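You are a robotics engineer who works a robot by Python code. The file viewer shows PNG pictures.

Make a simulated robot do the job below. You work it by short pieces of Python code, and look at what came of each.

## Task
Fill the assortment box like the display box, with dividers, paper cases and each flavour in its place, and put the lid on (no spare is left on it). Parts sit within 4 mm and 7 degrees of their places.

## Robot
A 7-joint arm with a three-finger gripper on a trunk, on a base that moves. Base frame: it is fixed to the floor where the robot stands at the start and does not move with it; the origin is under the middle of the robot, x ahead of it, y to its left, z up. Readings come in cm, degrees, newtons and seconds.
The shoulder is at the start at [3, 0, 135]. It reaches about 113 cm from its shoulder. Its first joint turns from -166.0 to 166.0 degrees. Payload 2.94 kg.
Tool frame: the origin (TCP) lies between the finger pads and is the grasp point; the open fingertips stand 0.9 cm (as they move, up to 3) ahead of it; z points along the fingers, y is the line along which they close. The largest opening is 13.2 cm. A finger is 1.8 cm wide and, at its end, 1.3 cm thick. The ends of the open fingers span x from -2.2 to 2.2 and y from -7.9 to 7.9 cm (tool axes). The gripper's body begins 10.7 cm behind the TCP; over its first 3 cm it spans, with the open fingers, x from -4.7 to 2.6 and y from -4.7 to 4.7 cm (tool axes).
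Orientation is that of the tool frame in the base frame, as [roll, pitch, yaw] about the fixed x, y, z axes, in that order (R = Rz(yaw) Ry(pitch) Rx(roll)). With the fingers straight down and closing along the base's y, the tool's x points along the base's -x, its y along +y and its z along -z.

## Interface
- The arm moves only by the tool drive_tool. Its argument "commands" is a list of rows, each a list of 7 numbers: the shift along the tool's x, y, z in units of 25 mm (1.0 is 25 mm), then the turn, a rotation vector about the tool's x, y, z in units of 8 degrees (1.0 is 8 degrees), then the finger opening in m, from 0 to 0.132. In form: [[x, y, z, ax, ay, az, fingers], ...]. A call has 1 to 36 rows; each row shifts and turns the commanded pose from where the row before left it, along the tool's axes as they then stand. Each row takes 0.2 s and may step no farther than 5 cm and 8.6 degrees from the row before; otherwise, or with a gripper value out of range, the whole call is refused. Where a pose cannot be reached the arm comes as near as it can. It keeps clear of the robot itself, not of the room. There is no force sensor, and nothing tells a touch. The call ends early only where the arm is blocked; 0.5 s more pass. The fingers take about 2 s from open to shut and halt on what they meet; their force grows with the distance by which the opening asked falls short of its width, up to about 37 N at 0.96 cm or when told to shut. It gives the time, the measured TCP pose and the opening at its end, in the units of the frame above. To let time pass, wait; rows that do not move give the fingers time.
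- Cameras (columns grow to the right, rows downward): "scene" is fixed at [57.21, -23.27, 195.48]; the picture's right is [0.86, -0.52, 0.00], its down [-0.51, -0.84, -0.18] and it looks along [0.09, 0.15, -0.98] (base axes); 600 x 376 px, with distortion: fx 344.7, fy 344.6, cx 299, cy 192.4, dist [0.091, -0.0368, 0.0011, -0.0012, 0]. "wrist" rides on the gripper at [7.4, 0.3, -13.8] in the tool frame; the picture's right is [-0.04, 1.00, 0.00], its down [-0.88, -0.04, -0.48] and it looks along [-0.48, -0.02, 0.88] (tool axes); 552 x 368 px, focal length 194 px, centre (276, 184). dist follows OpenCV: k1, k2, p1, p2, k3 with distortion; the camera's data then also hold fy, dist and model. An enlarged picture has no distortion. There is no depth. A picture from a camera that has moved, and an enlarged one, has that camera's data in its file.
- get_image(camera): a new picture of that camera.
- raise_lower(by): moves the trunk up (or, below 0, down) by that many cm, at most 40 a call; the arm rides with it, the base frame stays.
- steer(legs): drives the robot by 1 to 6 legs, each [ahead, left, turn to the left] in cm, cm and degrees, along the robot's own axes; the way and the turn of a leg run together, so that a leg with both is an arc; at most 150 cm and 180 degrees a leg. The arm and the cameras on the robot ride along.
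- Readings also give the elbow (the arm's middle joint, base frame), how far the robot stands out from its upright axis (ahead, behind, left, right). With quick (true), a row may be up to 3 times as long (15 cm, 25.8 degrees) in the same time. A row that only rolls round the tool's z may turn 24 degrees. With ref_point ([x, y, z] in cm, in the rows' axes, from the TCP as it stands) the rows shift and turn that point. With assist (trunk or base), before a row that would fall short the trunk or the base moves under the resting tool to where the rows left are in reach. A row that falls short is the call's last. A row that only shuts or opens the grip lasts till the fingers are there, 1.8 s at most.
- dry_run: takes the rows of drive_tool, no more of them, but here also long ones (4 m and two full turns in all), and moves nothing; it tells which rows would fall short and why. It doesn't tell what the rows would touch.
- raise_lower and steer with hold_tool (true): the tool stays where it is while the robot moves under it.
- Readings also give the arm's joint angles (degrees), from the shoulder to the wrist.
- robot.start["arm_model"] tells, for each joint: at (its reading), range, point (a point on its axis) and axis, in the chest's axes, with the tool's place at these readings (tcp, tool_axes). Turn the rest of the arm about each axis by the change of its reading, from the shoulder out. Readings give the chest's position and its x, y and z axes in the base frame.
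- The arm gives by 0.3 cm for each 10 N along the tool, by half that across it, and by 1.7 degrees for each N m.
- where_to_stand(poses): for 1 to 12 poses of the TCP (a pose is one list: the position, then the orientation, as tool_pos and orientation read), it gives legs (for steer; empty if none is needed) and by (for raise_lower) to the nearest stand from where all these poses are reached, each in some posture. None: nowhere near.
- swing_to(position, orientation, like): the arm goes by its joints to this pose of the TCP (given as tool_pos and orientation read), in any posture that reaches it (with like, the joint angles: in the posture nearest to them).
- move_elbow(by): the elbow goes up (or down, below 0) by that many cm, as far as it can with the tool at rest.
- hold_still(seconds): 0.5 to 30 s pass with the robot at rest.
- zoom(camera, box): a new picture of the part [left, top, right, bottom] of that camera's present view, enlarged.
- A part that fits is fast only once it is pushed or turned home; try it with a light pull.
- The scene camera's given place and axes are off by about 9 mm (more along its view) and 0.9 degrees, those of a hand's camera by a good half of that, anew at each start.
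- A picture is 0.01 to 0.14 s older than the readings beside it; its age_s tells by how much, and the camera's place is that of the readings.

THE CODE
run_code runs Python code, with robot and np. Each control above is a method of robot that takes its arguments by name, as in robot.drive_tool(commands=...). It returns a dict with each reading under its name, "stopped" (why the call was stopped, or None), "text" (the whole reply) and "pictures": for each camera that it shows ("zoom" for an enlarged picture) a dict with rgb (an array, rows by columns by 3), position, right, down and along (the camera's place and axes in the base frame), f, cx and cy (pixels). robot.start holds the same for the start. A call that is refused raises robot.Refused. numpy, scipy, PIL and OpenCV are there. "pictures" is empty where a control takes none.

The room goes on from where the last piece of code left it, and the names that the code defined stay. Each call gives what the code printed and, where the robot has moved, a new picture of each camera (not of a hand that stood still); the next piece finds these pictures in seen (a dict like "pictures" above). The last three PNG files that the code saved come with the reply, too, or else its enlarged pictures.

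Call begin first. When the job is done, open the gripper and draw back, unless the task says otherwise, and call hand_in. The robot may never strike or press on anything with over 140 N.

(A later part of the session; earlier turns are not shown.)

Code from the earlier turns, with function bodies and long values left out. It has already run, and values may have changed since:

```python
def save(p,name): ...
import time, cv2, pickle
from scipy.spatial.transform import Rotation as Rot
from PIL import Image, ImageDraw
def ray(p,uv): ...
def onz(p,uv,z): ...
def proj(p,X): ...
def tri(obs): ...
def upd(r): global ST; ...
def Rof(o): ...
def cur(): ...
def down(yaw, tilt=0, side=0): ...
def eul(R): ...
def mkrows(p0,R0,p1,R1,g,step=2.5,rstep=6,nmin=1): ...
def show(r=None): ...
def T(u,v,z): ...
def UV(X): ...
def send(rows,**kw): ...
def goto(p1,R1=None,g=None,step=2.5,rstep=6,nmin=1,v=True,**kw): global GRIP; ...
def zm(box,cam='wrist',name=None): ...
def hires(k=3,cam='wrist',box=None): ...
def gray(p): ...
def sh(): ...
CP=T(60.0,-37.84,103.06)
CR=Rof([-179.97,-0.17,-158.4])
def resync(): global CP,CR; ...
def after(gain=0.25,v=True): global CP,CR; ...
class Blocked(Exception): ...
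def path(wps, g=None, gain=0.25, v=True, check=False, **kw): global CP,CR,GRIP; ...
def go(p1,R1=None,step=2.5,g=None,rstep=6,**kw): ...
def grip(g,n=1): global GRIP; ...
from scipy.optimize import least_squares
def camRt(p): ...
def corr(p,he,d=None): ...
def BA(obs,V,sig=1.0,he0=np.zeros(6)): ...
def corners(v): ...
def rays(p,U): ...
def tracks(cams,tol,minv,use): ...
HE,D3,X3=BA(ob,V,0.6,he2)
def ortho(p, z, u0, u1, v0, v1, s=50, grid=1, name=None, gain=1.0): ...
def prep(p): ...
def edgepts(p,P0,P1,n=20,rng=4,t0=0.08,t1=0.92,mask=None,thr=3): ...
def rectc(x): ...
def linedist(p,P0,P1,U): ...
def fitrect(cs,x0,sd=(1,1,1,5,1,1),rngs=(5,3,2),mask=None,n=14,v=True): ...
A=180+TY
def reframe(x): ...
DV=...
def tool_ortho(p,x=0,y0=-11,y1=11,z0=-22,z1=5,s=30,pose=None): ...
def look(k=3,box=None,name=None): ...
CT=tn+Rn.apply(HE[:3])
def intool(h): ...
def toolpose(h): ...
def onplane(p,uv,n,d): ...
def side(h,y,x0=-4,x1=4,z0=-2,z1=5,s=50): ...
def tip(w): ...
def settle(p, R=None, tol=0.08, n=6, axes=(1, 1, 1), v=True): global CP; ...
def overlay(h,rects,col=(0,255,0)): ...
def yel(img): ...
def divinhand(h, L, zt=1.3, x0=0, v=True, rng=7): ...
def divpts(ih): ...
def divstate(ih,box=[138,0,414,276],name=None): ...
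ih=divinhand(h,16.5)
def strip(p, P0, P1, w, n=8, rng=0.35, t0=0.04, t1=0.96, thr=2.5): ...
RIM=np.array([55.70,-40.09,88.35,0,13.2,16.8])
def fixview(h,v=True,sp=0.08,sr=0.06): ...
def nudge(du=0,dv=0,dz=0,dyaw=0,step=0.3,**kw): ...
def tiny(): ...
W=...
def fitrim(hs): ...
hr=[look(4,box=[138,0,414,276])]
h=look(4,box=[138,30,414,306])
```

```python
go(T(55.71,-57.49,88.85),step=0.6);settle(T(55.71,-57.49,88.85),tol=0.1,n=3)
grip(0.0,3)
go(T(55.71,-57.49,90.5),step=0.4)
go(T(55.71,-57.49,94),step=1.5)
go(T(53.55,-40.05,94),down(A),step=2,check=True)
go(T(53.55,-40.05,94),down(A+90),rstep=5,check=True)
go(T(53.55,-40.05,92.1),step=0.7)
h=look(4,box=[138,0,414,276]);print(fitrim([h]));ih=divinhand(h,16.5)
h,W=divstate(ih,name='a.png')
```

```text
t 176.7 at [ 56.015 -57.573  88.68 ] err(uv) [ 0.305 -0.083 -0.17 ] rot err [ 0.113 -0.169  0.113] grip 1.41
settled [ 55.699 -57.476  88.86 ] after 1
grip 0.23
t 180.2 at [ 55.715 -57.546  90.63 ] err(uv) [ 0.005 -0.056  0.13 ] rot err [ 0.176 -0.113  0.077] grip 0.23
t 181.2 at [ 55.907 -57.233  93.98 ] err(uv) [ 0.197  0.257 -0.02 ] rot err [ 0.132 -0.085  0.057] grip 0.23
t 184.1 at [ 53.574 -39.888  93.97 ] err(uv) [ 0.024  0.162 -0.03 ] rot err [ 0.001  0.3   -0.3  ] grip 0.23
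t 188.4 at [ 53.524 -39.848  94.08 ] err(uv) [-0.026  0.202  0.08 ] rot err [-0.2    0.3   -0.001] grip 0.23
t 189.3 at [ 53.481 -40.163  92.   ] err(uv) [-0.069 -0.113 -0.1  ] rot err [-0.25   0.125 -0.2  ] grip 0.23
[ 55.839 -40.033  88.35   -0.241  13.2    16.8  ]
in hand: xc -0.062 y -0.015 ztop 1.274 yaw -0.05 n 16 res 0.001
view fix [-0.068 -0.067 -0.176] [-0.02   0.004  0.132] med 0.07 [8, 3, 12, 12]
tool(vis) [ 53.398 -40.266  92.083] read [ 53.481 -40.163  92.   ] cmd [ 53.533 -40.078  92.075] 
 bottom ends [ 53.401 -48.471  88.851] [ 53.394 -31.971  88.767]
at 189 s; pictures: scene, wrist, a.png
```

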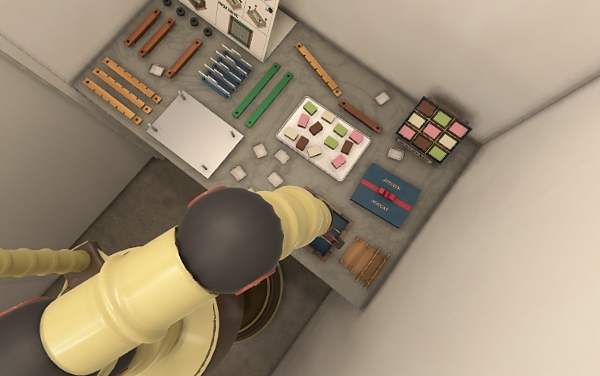

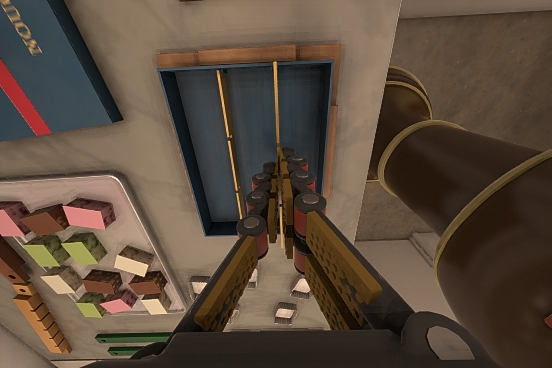

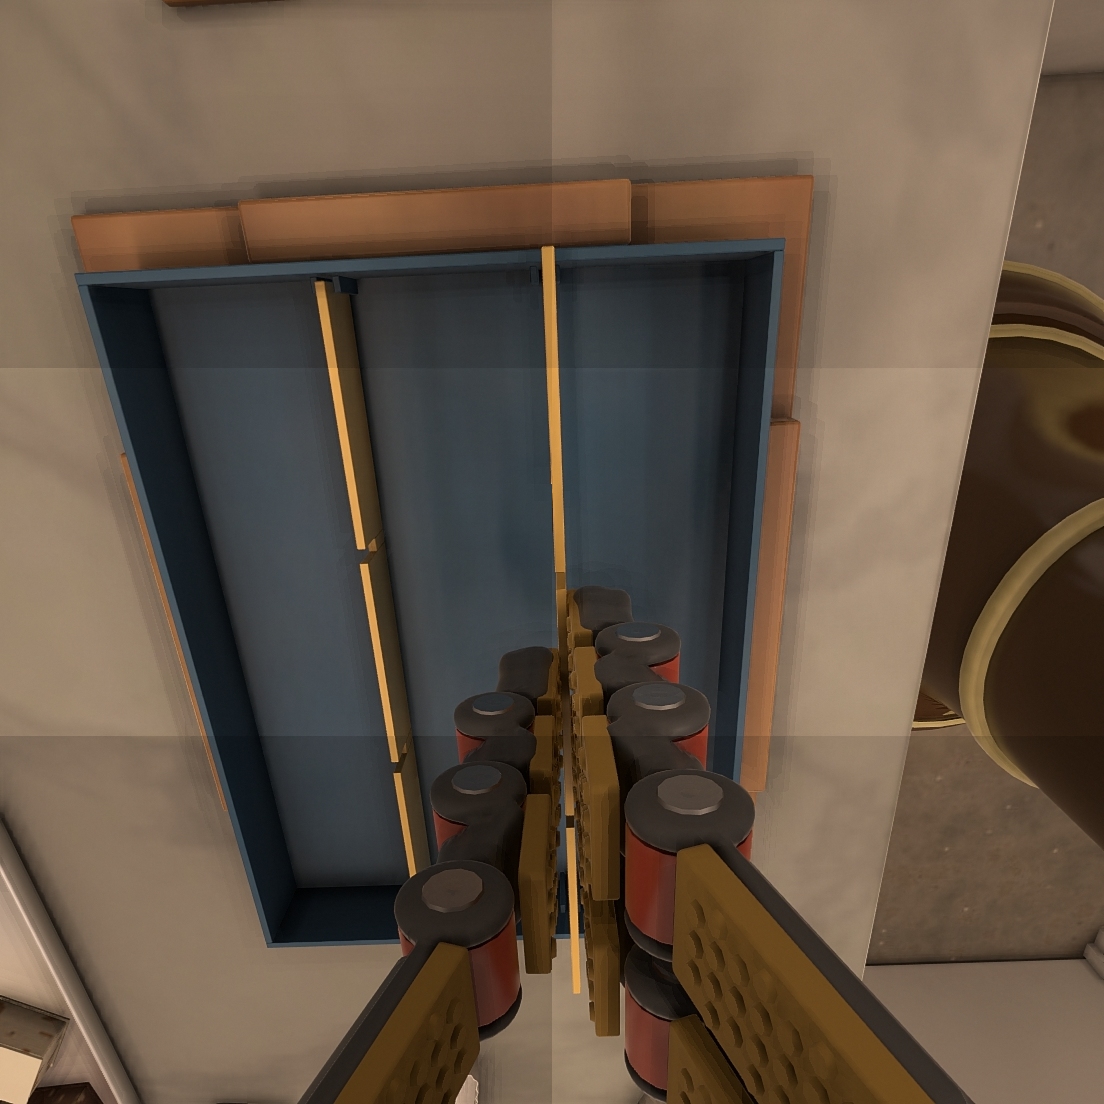

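```python
import io,contextlib
def quiet(f,*a,**k):
    with contextlib.redirect_stdout(io.StringIO()): return f(*a,**k)
def dstate(ih,box=[138,0,414,276]):
    h=fixview(look(4,box=box),v=False,sr=0.1);P,R=toolpose(h);W=UV(P+R.apply(divpts(ih)));return h,W
def align(ih,tgt,ax,z,tol=(0.06,0.06),n=8):
    # tgt: (u,v) of the centre; ax: 1 if the divider runs along v, 0 if along u; z: height of its lower edge
    offs=[]
    for it in range(n):
        h,W=dstate(ih);c=W[:2].mean(0);e=c-np.array([tgt[0],tgt[1],z])
        dW=(W[1]-W[0]);dW=dW*np.sign(dW[ax]);ya=np.degrees(-dW[0]/dW[1] if ax==1 else dW[1]/dW[0])
        lat=np.abs(W[:2,1-ax]-tgt[1-ax]).max()
        print('  e',e,'yaw %.2f'%ya,'lat %.3f'%lat,'z ends',W[:2,2])
        offs.append(c-UV(CP))
        if lat<tol[0] and abs(e[ax])<tol[1] and abs(e[2])<0.14: return True,h,W
        want=np.array([tgt[0],tgt[1],z])-np.mean(offs[-4:],0);d=want-UV(CP)
        if np.linalg.norm(d)<0.03: d=d-0.03*np.sign(e)
        nudge(d[0],d[1],d[2],-0.6*ya)
    return False,h,W
def gate(ih,tgt,ax,zg,tol,tries=4):
    for t in range(tries):
        ok,h,W=align(ih,tgt,ax,zg+0.17,tol)
        nudge(0,0,-0.42,step=0.45);h,W=dstate(ih);k=divinhand(h,ih['L'],zt=ih['z'])
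        print(' after step',W[0],W[1])
        if W[:2,2].max()<zg-0.1 and abs(k['xc']-ih['xc'])<0.06 and abs(k['z']-ih['z'])<0.08: return True,h,W
        if abs(k['xc']-ih['xc'])>=0.06 or abs(k['z']-ih['z'])>=0.08: print('moved in hand');return False,h,W
        nudge(0,0,0.42,step=0.45)
    return False,h,W
ok,h,W=gate(ih,(53.5,-40.09),1,88.35,(0.15,0.045));print(ok)
if ok: ok,h,W=gate(ih,(53.5,-40.09),1,87.35,(0.055,0.2));print(ok)
save(h,'a.png')
```

```text
e [-0.102 -0.131  0.29 ] yaw 0.03 lat 0.107 z ends [88.853 88.767]
  e [0.022 0.086 0.028] yaw 0.02 lat 0.025 z ends [88.594 88.502]
  e [ 0.03   0.086 -0.019] yaw 0.01 lat 0.032 z ends [88.542 88.46 ]
  e [ 0.03  -0.     0.024] yaw 0.02 lat 0.032 z ends [88.589 88.5  ]
in hand: xc -0.060 y -0.015 ztop 1.274 yaw -0.05 n 16 res 0.001
 after step [ 53.424 -48.341  88.197] [ 53.414 -31.841  88.119]
True
  e [-0.081 -0.001  0.635] yaw 0.03 lat 0.085 z ends [88.197 88.113]
  e [ 0.163  0.047 -0.054] yaw 0.03 lat 0.167 z ends [87.511 87.421]
  e [ 0.02   0.037 -0.081] yaw 0.02 lat 0.024 z ends [87.482 87.397]
in hand: xc -0.060 y -0.015 ztop 1.274 yaw -0.06 n 16 res 0.001
 after step [ 53.504 -48.282  87.157] [ 53.515 -31.782  87.061]
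True
at 194 s; pictures: scene, wrist, a.png
```

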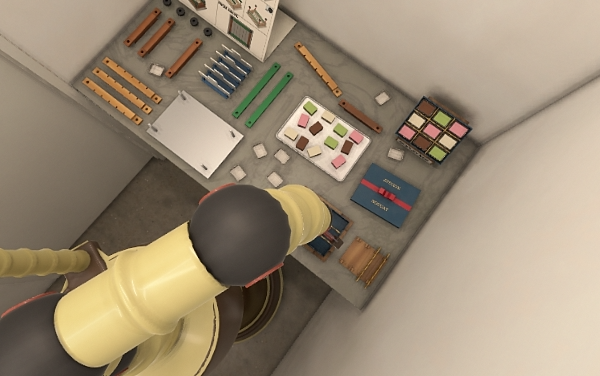

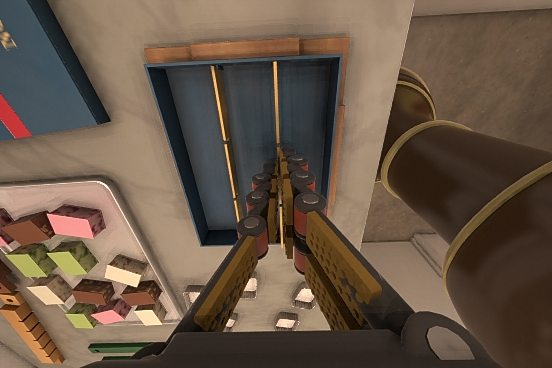

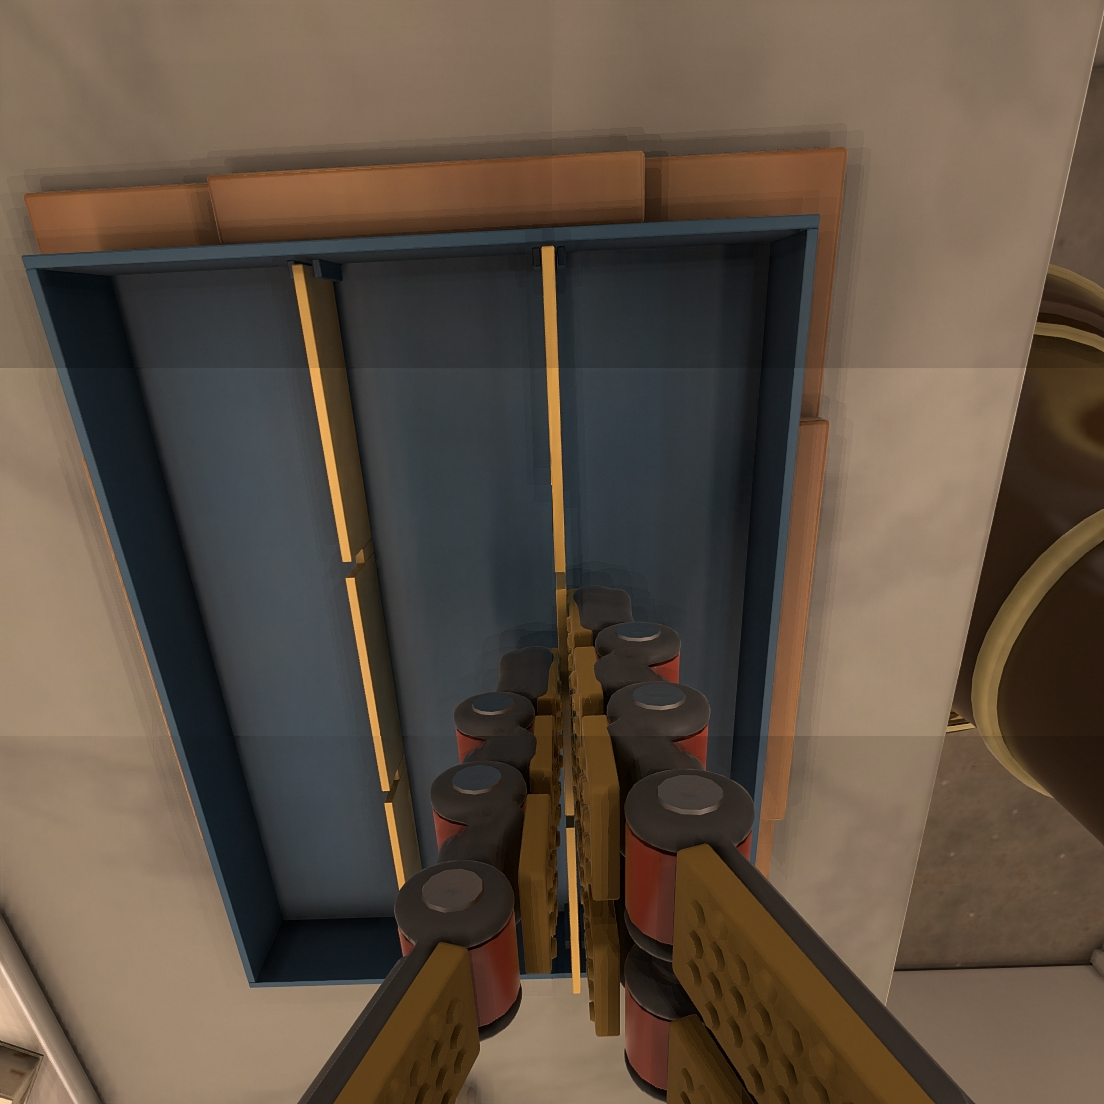

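```python
nudge(0,0,-0.6,step=0.2);h,W=dstate(ih);print(W[:2])
nudge(0,0,-0.55,step=0.2);h,W=dstate(ih);print(W[:2])
if W[:2,2].max()<86.25:
    nudge(0,0,-0.35,step=0.15);h,W=dstate(ih);print(W[:2]);divinhand(h,16.5)
    grip(0.012,3)
    go(CP+[0,0,4],step=0.8)
    go(T(60,-40,95),down(A),rstep=8,g=0.06)
    h0=look(4,box=[138,0,414,184]);print(fitrim([h0]));h=fixview(h0);save(h,'a.png')
    ortho(h,87.86,48,63,-50,-30,70,name='b.png',gain=1.3);
```

```text
[[ 53.47  -48.294  86.643]
 [ 53.504 -31.794  86.561]]
[[ 53.447 -48.332  85.99 ]
 [ 53.467 -31.832  85.901]]
[[ 53.48  -48.365  85.756]
 [ 53.465 -31.865  85.811]]
in hand: xc -0.063 y -0.016 ztop 1.256 yaw -0.09 n 16 res 0.001
grip 1.19
t 199.3 at [ 53.569 -39.929  92.84 ] err(uv) [-0.044  0.112  0.011] rot err [ 0.013  0.094 -0.074] grip 1.19
t 202.1 at [ 59.894 -40.03   95.03 ] err(uv) [-0.106 -0.03   0.03 ] rot err [ 0.   0.4 -0.1] grip 6.03
[ 55.716 -39.944  88.35   -0.067  13.2    16.8  ]
view fix [-0.041 -0.138 -0.142] [-0.02  -0.02   0.031] med 0.05 [12, 11, 6, 12]
at 202 s; pictures: scene, wrist, a.png, b.png
```

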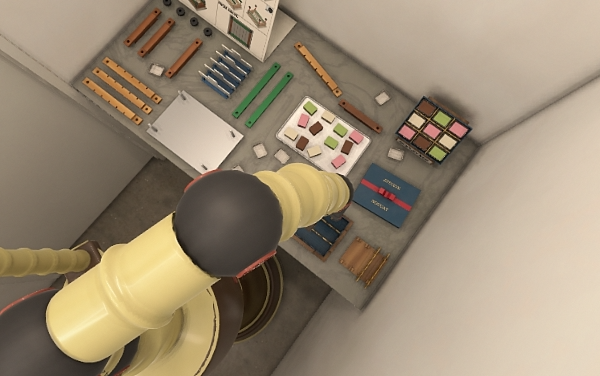

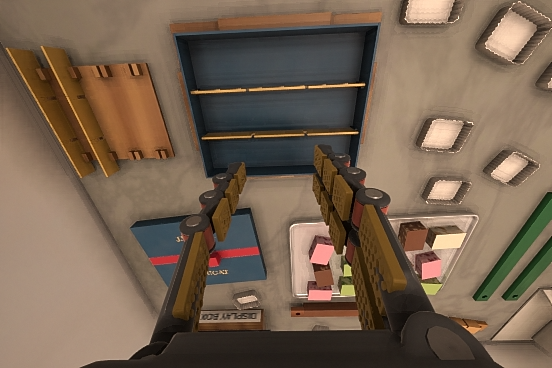

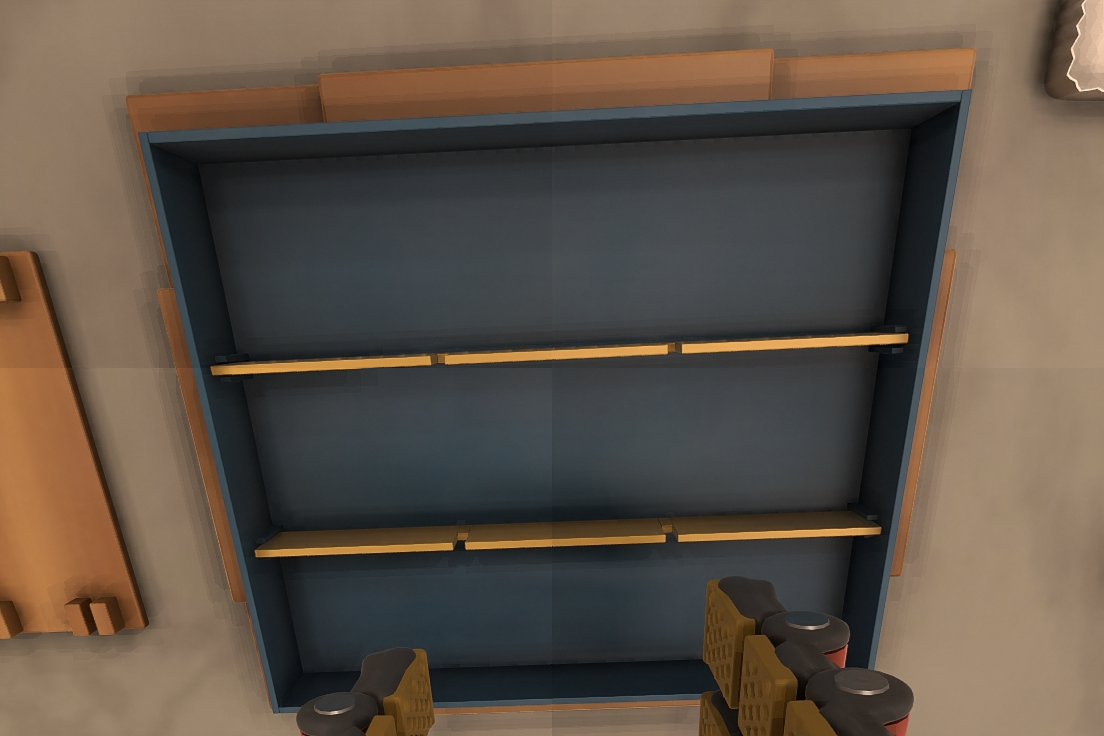

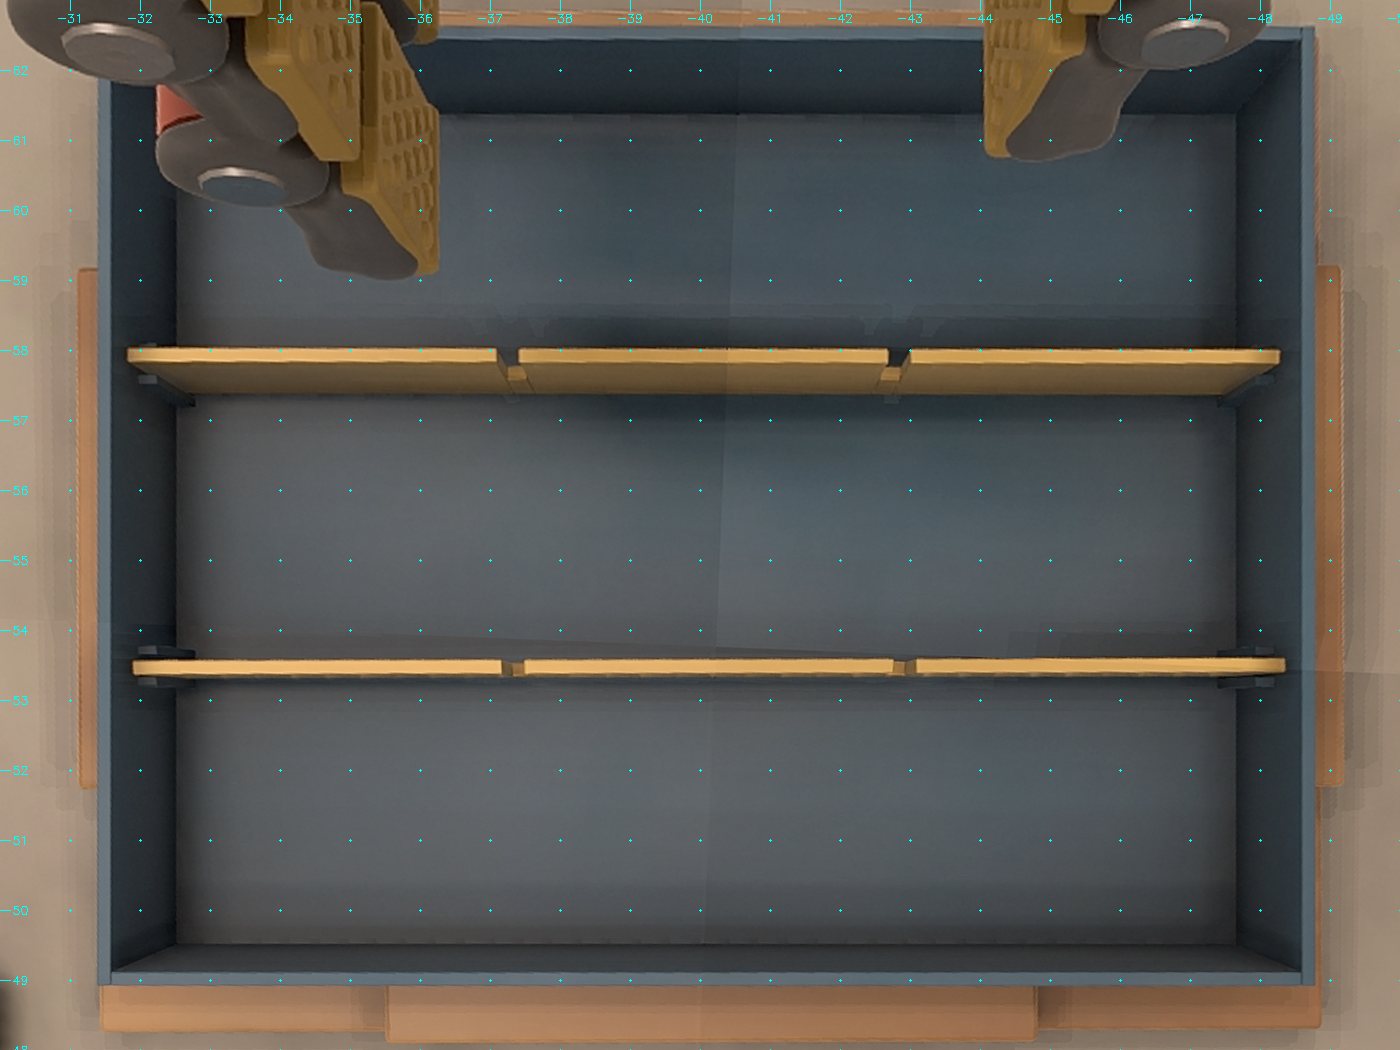

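```python
RIM=np.array([55.75,-39.98,88.35,0,13.2,16.8]);BOX=np.array([55.75,-39.98,88.35,0,13.0,16.6])
go(T(55.71,-56,95),down(A),check=True,g=0.014)
go(T(55.71,-60.69,93),check=True,step=1)
go(T(55.71,-60.69,90.8),step=0.8)
h=look(4,box=[138,30,414,306]);
Image.fromarray(overlay(h,DV[2:])).save('a.png')
zm([330,200,450,290],'scene','b.png');
```

```text
t 204.6 at [ 55.82  -55.952  95.09 ] err(uv) [0.11  0.048 0.09 ] rot err [ 0.3  0.1 -0. ] grip 1.39
t 206.2 at [ 55.527 -60.647  93.08 ] err(uv) [-0.183  0.043  0.08 ] rot err [ 0.325  0.075 -0.   ] grip 1.39
t 207.2 at [ 55.926 -60.753  90.64 ] err(uv) [ 0.216 -0.063 -0.16 ] rot err [-0.056 -0.144  0.   ] grip 1.39
at 207 s; pictures: scene, wrist, a.png, b.png
```

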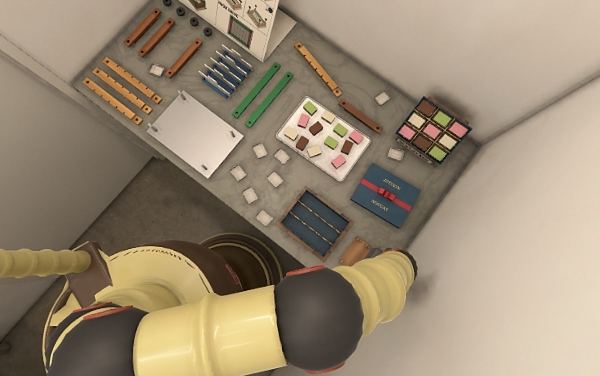

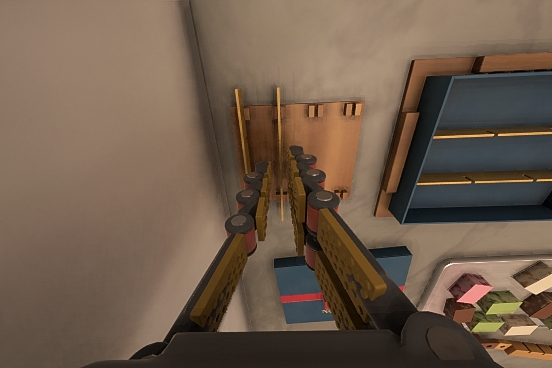

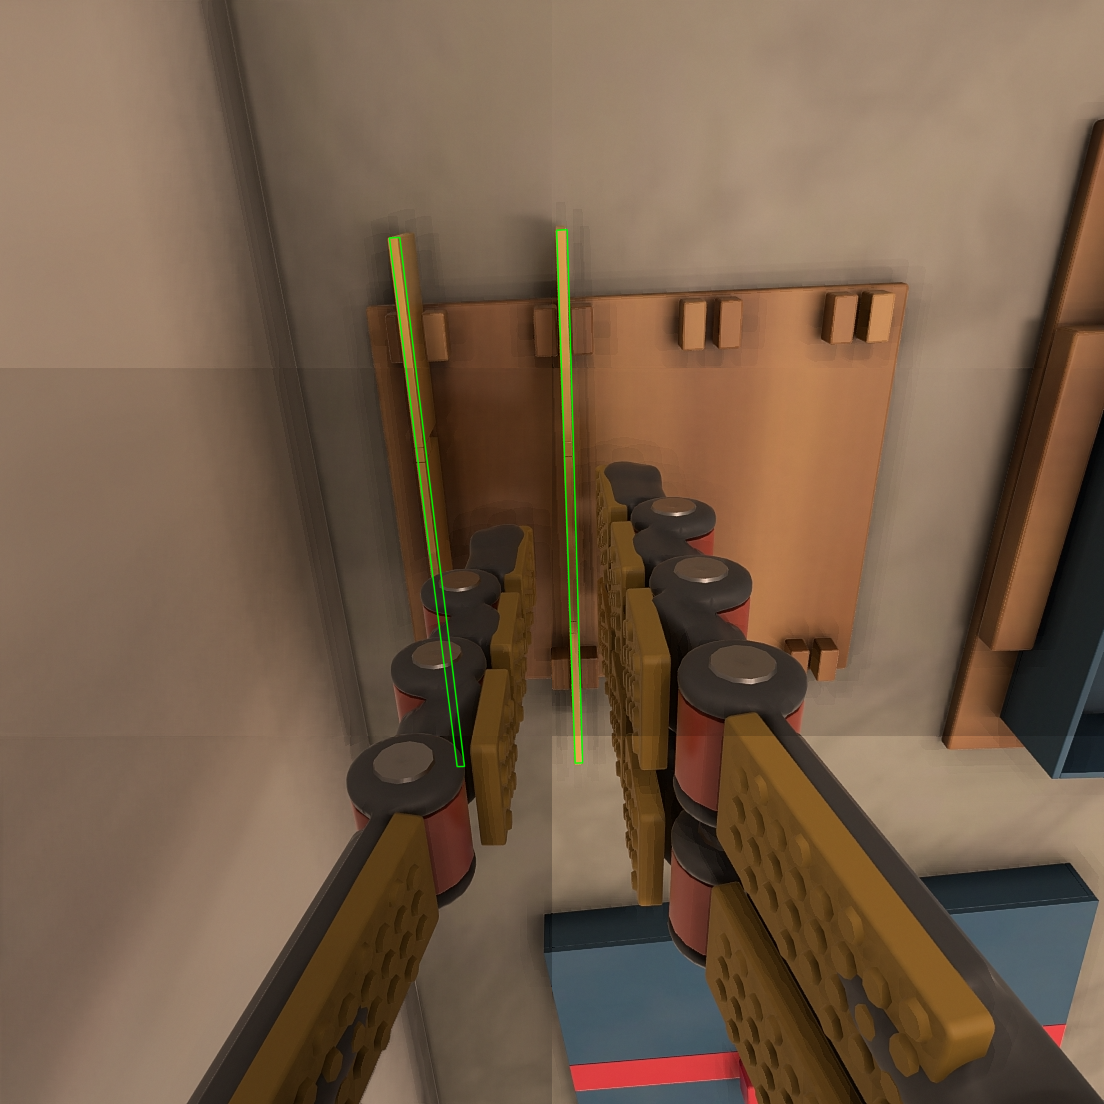

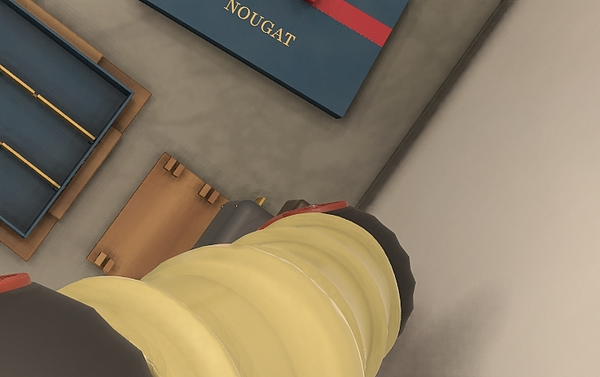

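```python
go(T(55.71,-60.69,89.42),step=0.6);settle(T(55.71,-60.69,89.42),tol=0.09,n=5)
grip(0.0,3)
go(T(55.71,-60.69,91),step=0.4)
go(T(55.71,-59,94.5),step=1.5)
go(T(55.75,-37.18,94.5),down(A),step=2,check=True)
go(T(55.75,-37.18,92.7),step=0.7)
h=look(4,box=[138,0,414,276]);print(fitrim([h]));ih=divinhand(h,12.9,zt=1.87)
h,W=divstate(ih,name='a.png')
```

```text
t 208.1 at [ 55.862 -60.921  89.36 ] err(uv) [ 0.152 -0.231 -0.06 ] rot err [-0.042 -0.108  0.   ] grip 1.39
settled [ 55.759 -60.627  89.35 ] after 2
grip 0.19
t 211.8 at [ 55.671 -60.604  91.03 ] err(uv) [-0.039  0.086  0.03 ] rot err [-0.018 -0.073  0.   ] grip 0.16
t 212.8 at [ 55.593 -58.728  94.44 ] err(uv) [-0.117  0.272 -0.06 ] rot err [-0.014 -0.055  0.   ] grip 0.16
t 216.1 at [ 55.668 -37.084  94.48 ] err(uv) [-0.082  0.096 -0.02 ] rot err [-0.  0.  0.] grip 0.16
t 217.1 at [ 55.831 -37.134  92.64 ] err(uv) [ 0.081  0.046 -0.06 ] rot err [-0.  0.  0.] grip 0.16
[ 55.775 -40.077  88.35   -0.177  13.2    16.8  ]
in hand: xc 0.096 y -0.023 ztop 1.847 yaw -0.07 n 16 res 0.003
view fix [-0.029  0.066 -0.045] [0.012 0.006 0.169] med 0.06 [11, 12, 5, 11]
tool(vis) [ 55.711 -37.179  92.569] read [ 55.831 -37.134  92.64 ] cmd [ 55.77  -37.169  92.685] 
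 bottom ends [ 49.164 -37.223  88.725] [ 62.064 -37.176  88.72 ]
at 217 s; pictures: scene, wrist, a.png
```

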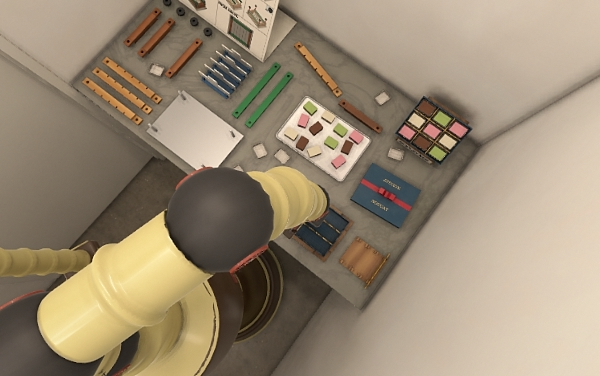

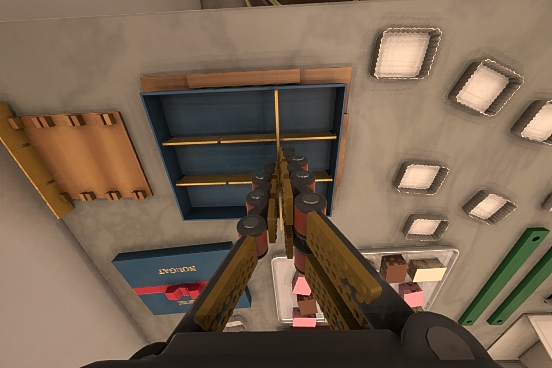

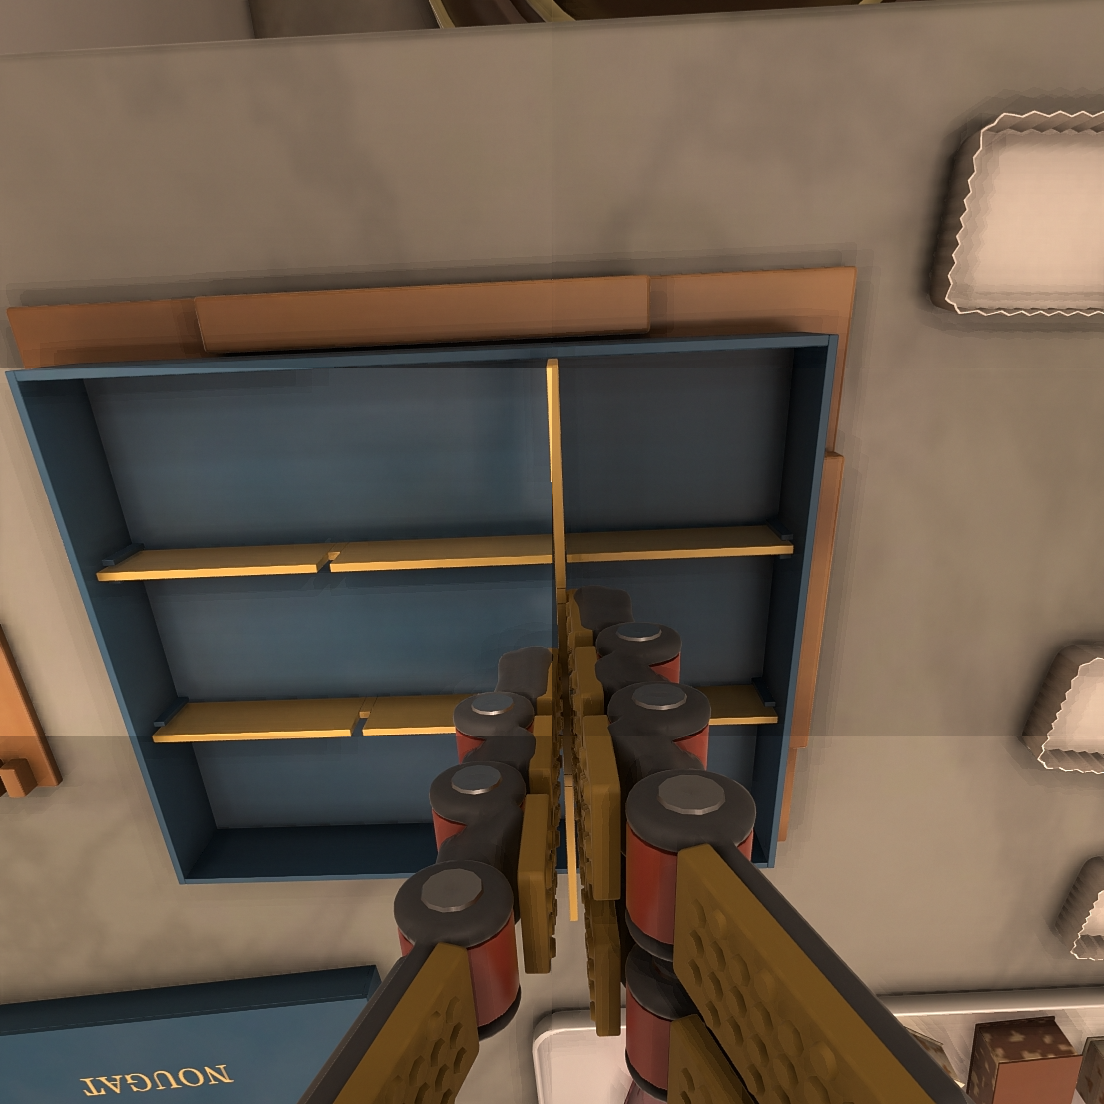

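```python
z=corr(zm([246,80,307,160]),HE);q=intool(z);img=z['rgb'].copy()
for dz,col in[(0,(0,255,0)),(2,(255,0,255))]:
    for s in(-.1,.1):
        U=proj(q,np.array([[ih['xc']+6.45,ih['y']+s,ih['z']+dz],[ih['xc']+6.0,ih['y']+s,ih['z']+dz]]));cv2.line(img,tuple(np.round((U[0]-.5)*16).astype(int).tolist()),tuple(np.round((U[1]-.5)*16).astype(int).tolist()),col,1,cv2.LINE_AA,4)
hh=look(6,box=[230,61,322,184]);q=intool(hh)
xs=np.arange(7,1.5,-0.01);ys=np.arange(-0.6,0.6,0.002);yy,xx=np.meshgrid(ys,xs)
m=proj(q,np.stack([xx.ravel(),yy.ravel(),np.full(xx.size,ih['z'])],1)).reshape(*xx.shape,2).astype(np.float32)
im=cv2.remap(hh['rgb'],m[...,0],m[...,1],cv2.INTER_CUBIC)
for y in np.arange(-0.5,0.6,0.1): cv2.line(im,(int((y+.6)/.002),0),(int((y+.6)/.002),20 if abs(y)>.01 else 35),(0,255,0),1)
Image.fromarray(im).save('a.png');save(hh,'b.png')
```

```text
at 217 s; pictures: a.png, b.png
```

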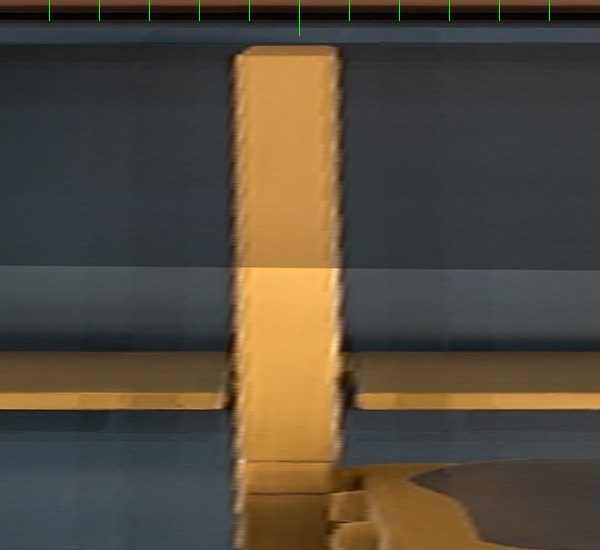

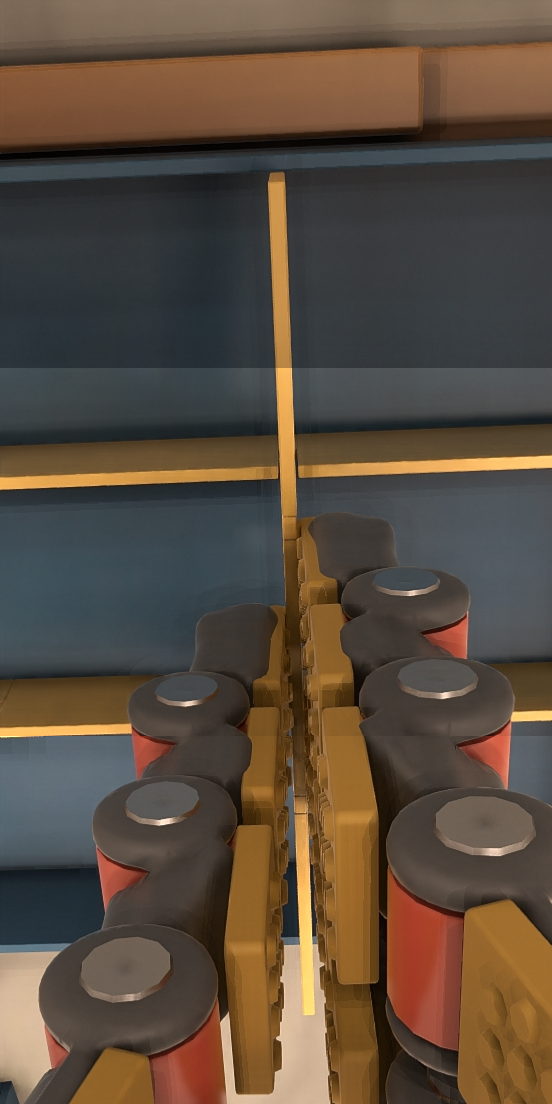

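```python
_dih=divinhand
def divinhand(h,L,zt=1.3,x0=0,v=True):
    k=_dih(h,L,zt,x0,v=False)
    if L<14:
        dz=k['z']-CT[2];k1=(k['xc']+L/2-CT[0])/dz;k2=(k['xc']-L/2-CT[0])/dz
        dz=(L-2*k1)/(k1-k2);k['z']=CT[2]+dz;k['xc']=CT[0]+k2*dz+L/2
    if v: print('in hand',{a:round(float(b),3) for a,b in k.items()})
    return k
ih=divinhand(h,12.9,zt=1.9)
ok,h,W=gate(ih,(55.75,-37.175),0,88.35,(0.12,0.045));print(ok)
if ok: ok,h,W=gate(ih,(55.75,-37.175),0,87.86,(0.05,0.07));print(ok)
save(h,'a.png')
```

```text
in hand {'xc': -0.001, 'y': -0.024, 'k': -0.001, 'z': 1.951, 'L': 12.9}
  e [-0.04  -0.026  0.1  ] yaw 0.21 lat 0.050 z ends [88.622 88.617]
in hand {'xc': 0.002, 'y': -0.024, 'k': -0.001, 'z': 1.95, 'L': 12.9}
 after step [ 49.408 -37.191  88.289] [ 62.308 -37.122  88.3  ]
  e [0.151 0.069 0.14 ] yaw 0.29 lat 0.102 z ends [88.658 88.663]
  e [-0.114 -0.004  0.023] yaw 0.29 lat 0.036 z ends [88.537 88.548]
  e [-0.08   0.009 -0.082] yaw -0.21 lat 0.033 z ends [88.442 88.434]
  e [-0.053 -0.049  0.002] yaw -0.22 lat 0.073 z ends [88.52  88.523]
  e [ 0.006 -0.044  0.033] yaw 0.27 lat 0.074 z ends [88.56  88.545]
in hand {'xc': -0.004, 'y': -0.023, 'k': -0.001, 'z': 1.956, 'L': 12.9}
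 after step [ 49.367 -37.255  88.157] [ 62.267 -37.191  88.137]
True
  e [ 0.067 -0.048  0.117] yaw 0.28 lat 0.080 z ends [88.156 88.137]
  e [-0.041 -0.021  0.049] yaw -0.34 lat 0.059 z ends [88.091 88.068]
  e [ 0.005 -0.041 -0.001] yaw 0.11 lat 0.054 z ends [88.057 88.001]
  e [-0.041  0.02  -0.013] yaw 0.01 lat 0.021 z ends [88.038 87.995]
in hand {'xc': -0.113, 'y': -0.024, 'k': -0.001, 'z': 2.077, 'L': 12.9}
 after step [ 49.38  -37.264  87.649] [ 62.28  -37.238  87.595]
moved in hand
False
at 225 s; pictures: scene, wrist, a.png
```

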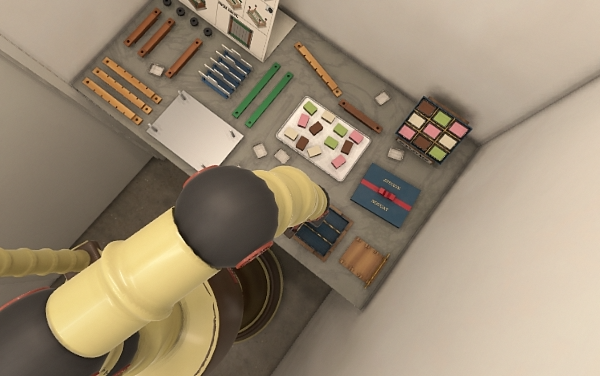

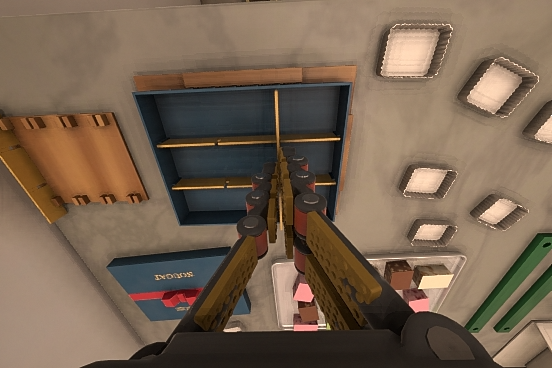

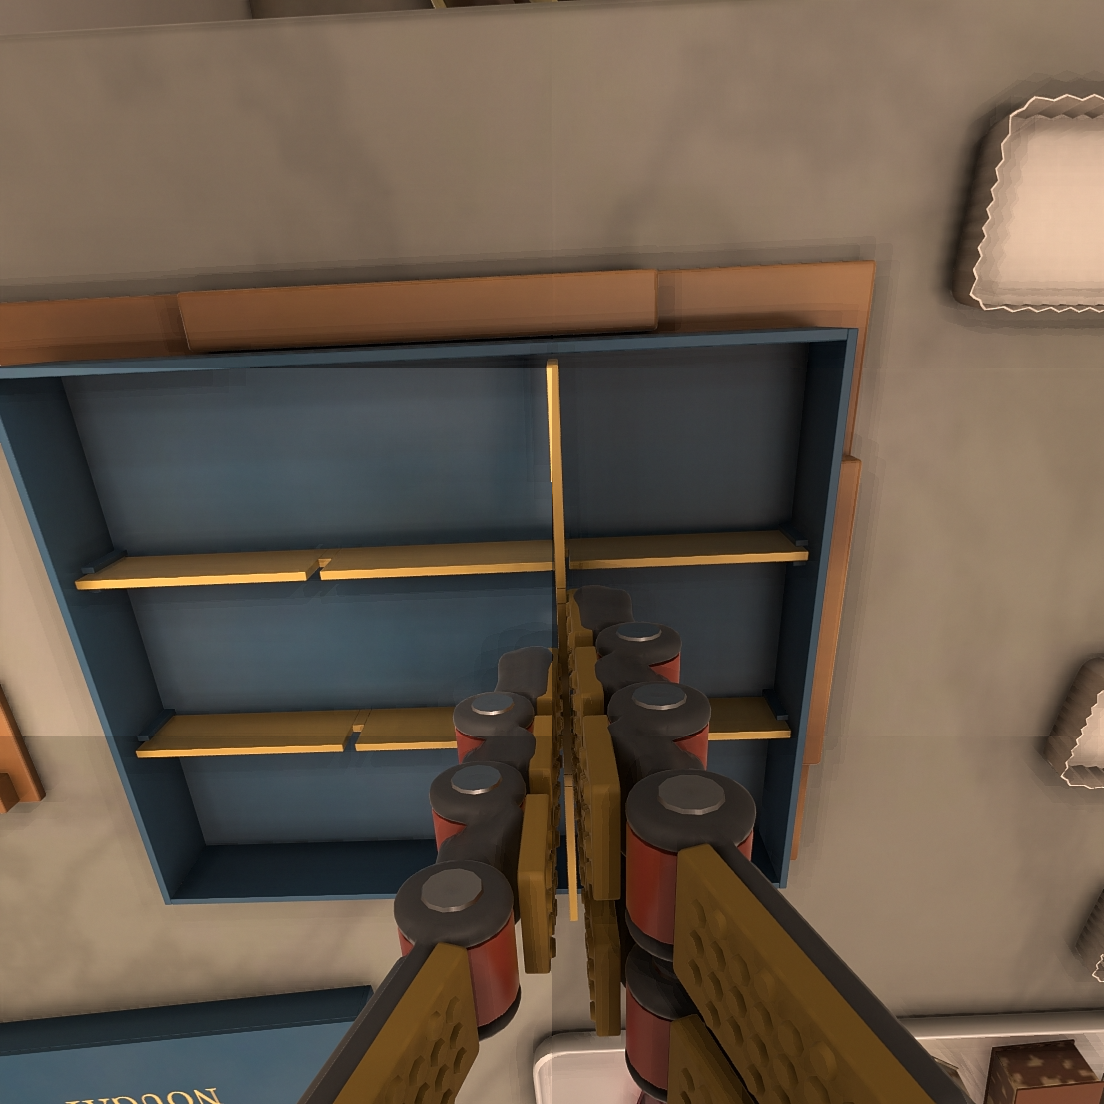

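```python
def farend(k): return (k['xc']-k['L']/2-CT[0])/(k['z']-CT[2])
def gate(ih,tgt,ax,zg,tol,tries=4,dn=0.42):
    for t in range(tries):
        ok,h,W=align(ih,tgt,ax,zg+0.17,tol)
        nudge(0,0,-dn,step=0.45);h,W=dstate(ih);k=divinhand(h,ih['L'],zt=ih['z'],v=False);mv=(farend(k)-farend(ih))*15
        print(' after step',W[0],W[1],'far end moved %.3f'%mv)
        if abs(mv)>=0.06: print('moved in hand');return False,h,W
        if W[:2,2].max()<zg-0.1: return True,h,W
        nudge(0,0,dn,step=0.45)
    return False,h,W
ok,h,W=gate(ih,(55.75,-37.175),0,86.86,(0.05,0.06),tries=2);print(ok)
save(h,'a.png')
```

```text
e [ 0.08  -0.076  0.592] yaw 0.12 lat 0.089 z ends [87.649 87.595]
  e [-0.045  0.102  0.058] yaw 0.02 lat 0.104 z ends [87.105 87.071]
  e [-0.046  0.037  0.013] yaw 0.03 lat 0.040 z ends [87.064 87.023]
 after step [ 49.275 -37.172  86.553] [ 62.175 -37.155  86.5  ] far end moved 0.001
True
at 226 s; pictures: scene, wrist, a.png
```

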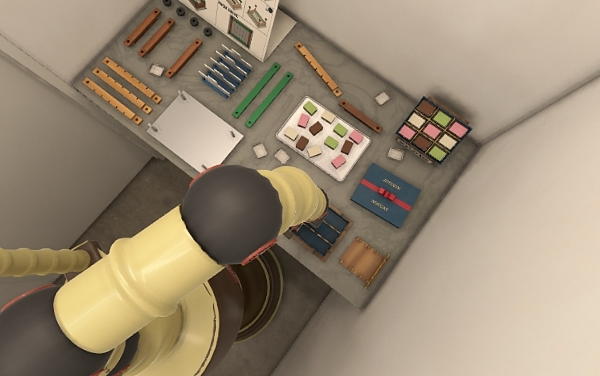

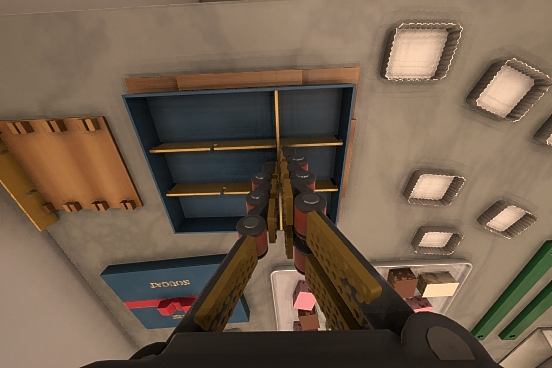

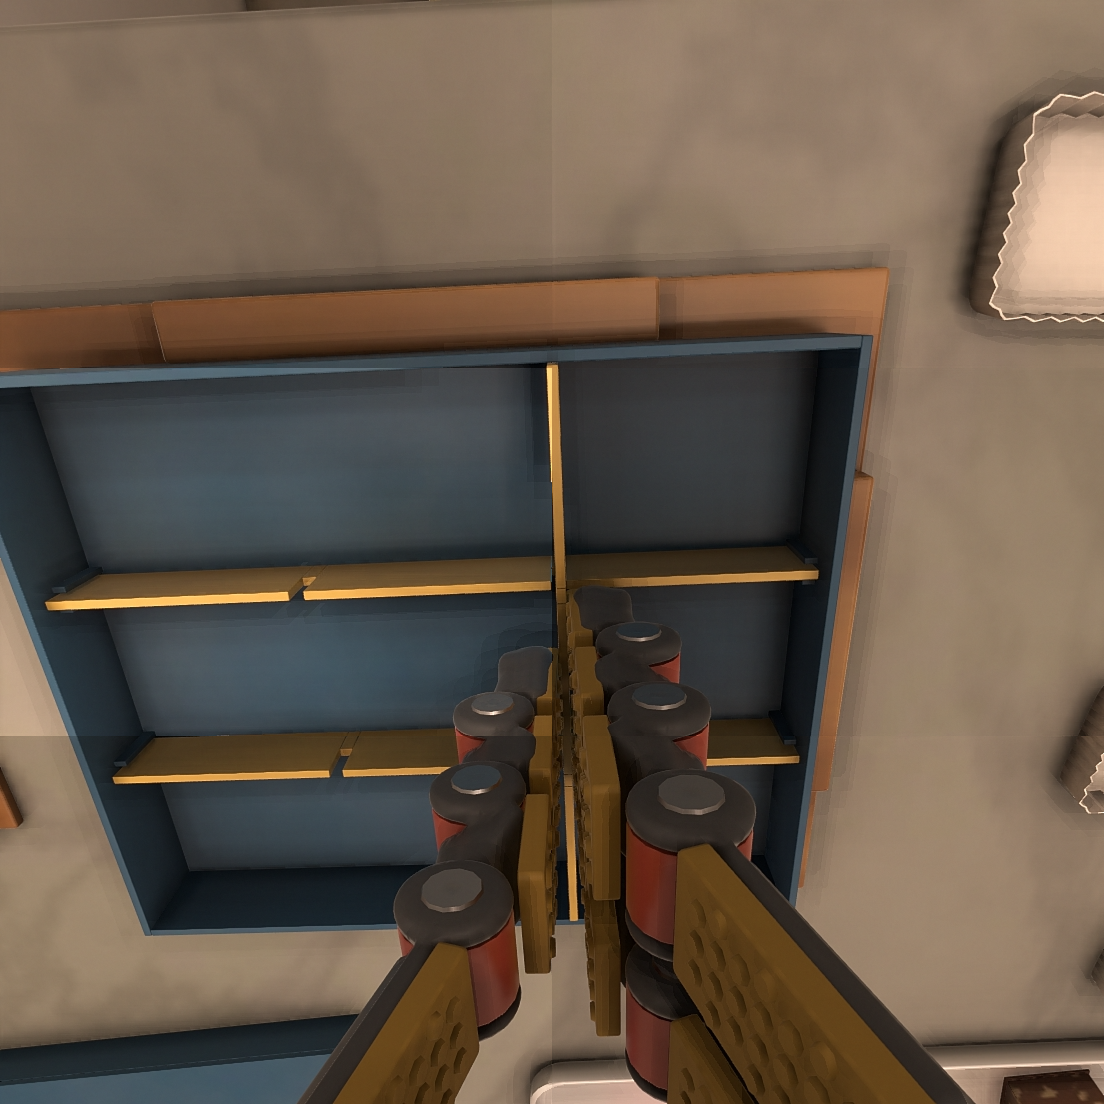

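```python
grip(0.008,3)
go(CP+[0,0,3],step=0.8)
go(T(60,-42,95),down(A),g=0.06)
h0=look(4,box=[138,0,414,184]);print(fitrim([h0]));h=fixview(h0);save(h,'a.png')
ortho(h,87.86,48,63,-50,-30,70,name='b.png',gain=1.3);
```

```text
grip 0.79
t 228.4 at [ 55.634 -37.061  93.67 ] err(uv) [0.024 0.009 0.132] rot err [-0.299  0.202 -0.292] grip 0.79
t 229.7 at [ 60.183 -41.943  95.19 ] err(uv) [0.183 0.057 0.19 ] rot err [-0.2  0.  -0.1] grip 6.05
[ 55.66  -40.012  88.35    0.037  13.2    16.8  ]
view fix [ 0.077  0.043 -0.094] [ 0.001 -0.002 -0.028] med 0.04 [12, 12, 7, 12]
at 230 s; pictures: scene, wrist, a.png, b.png
```

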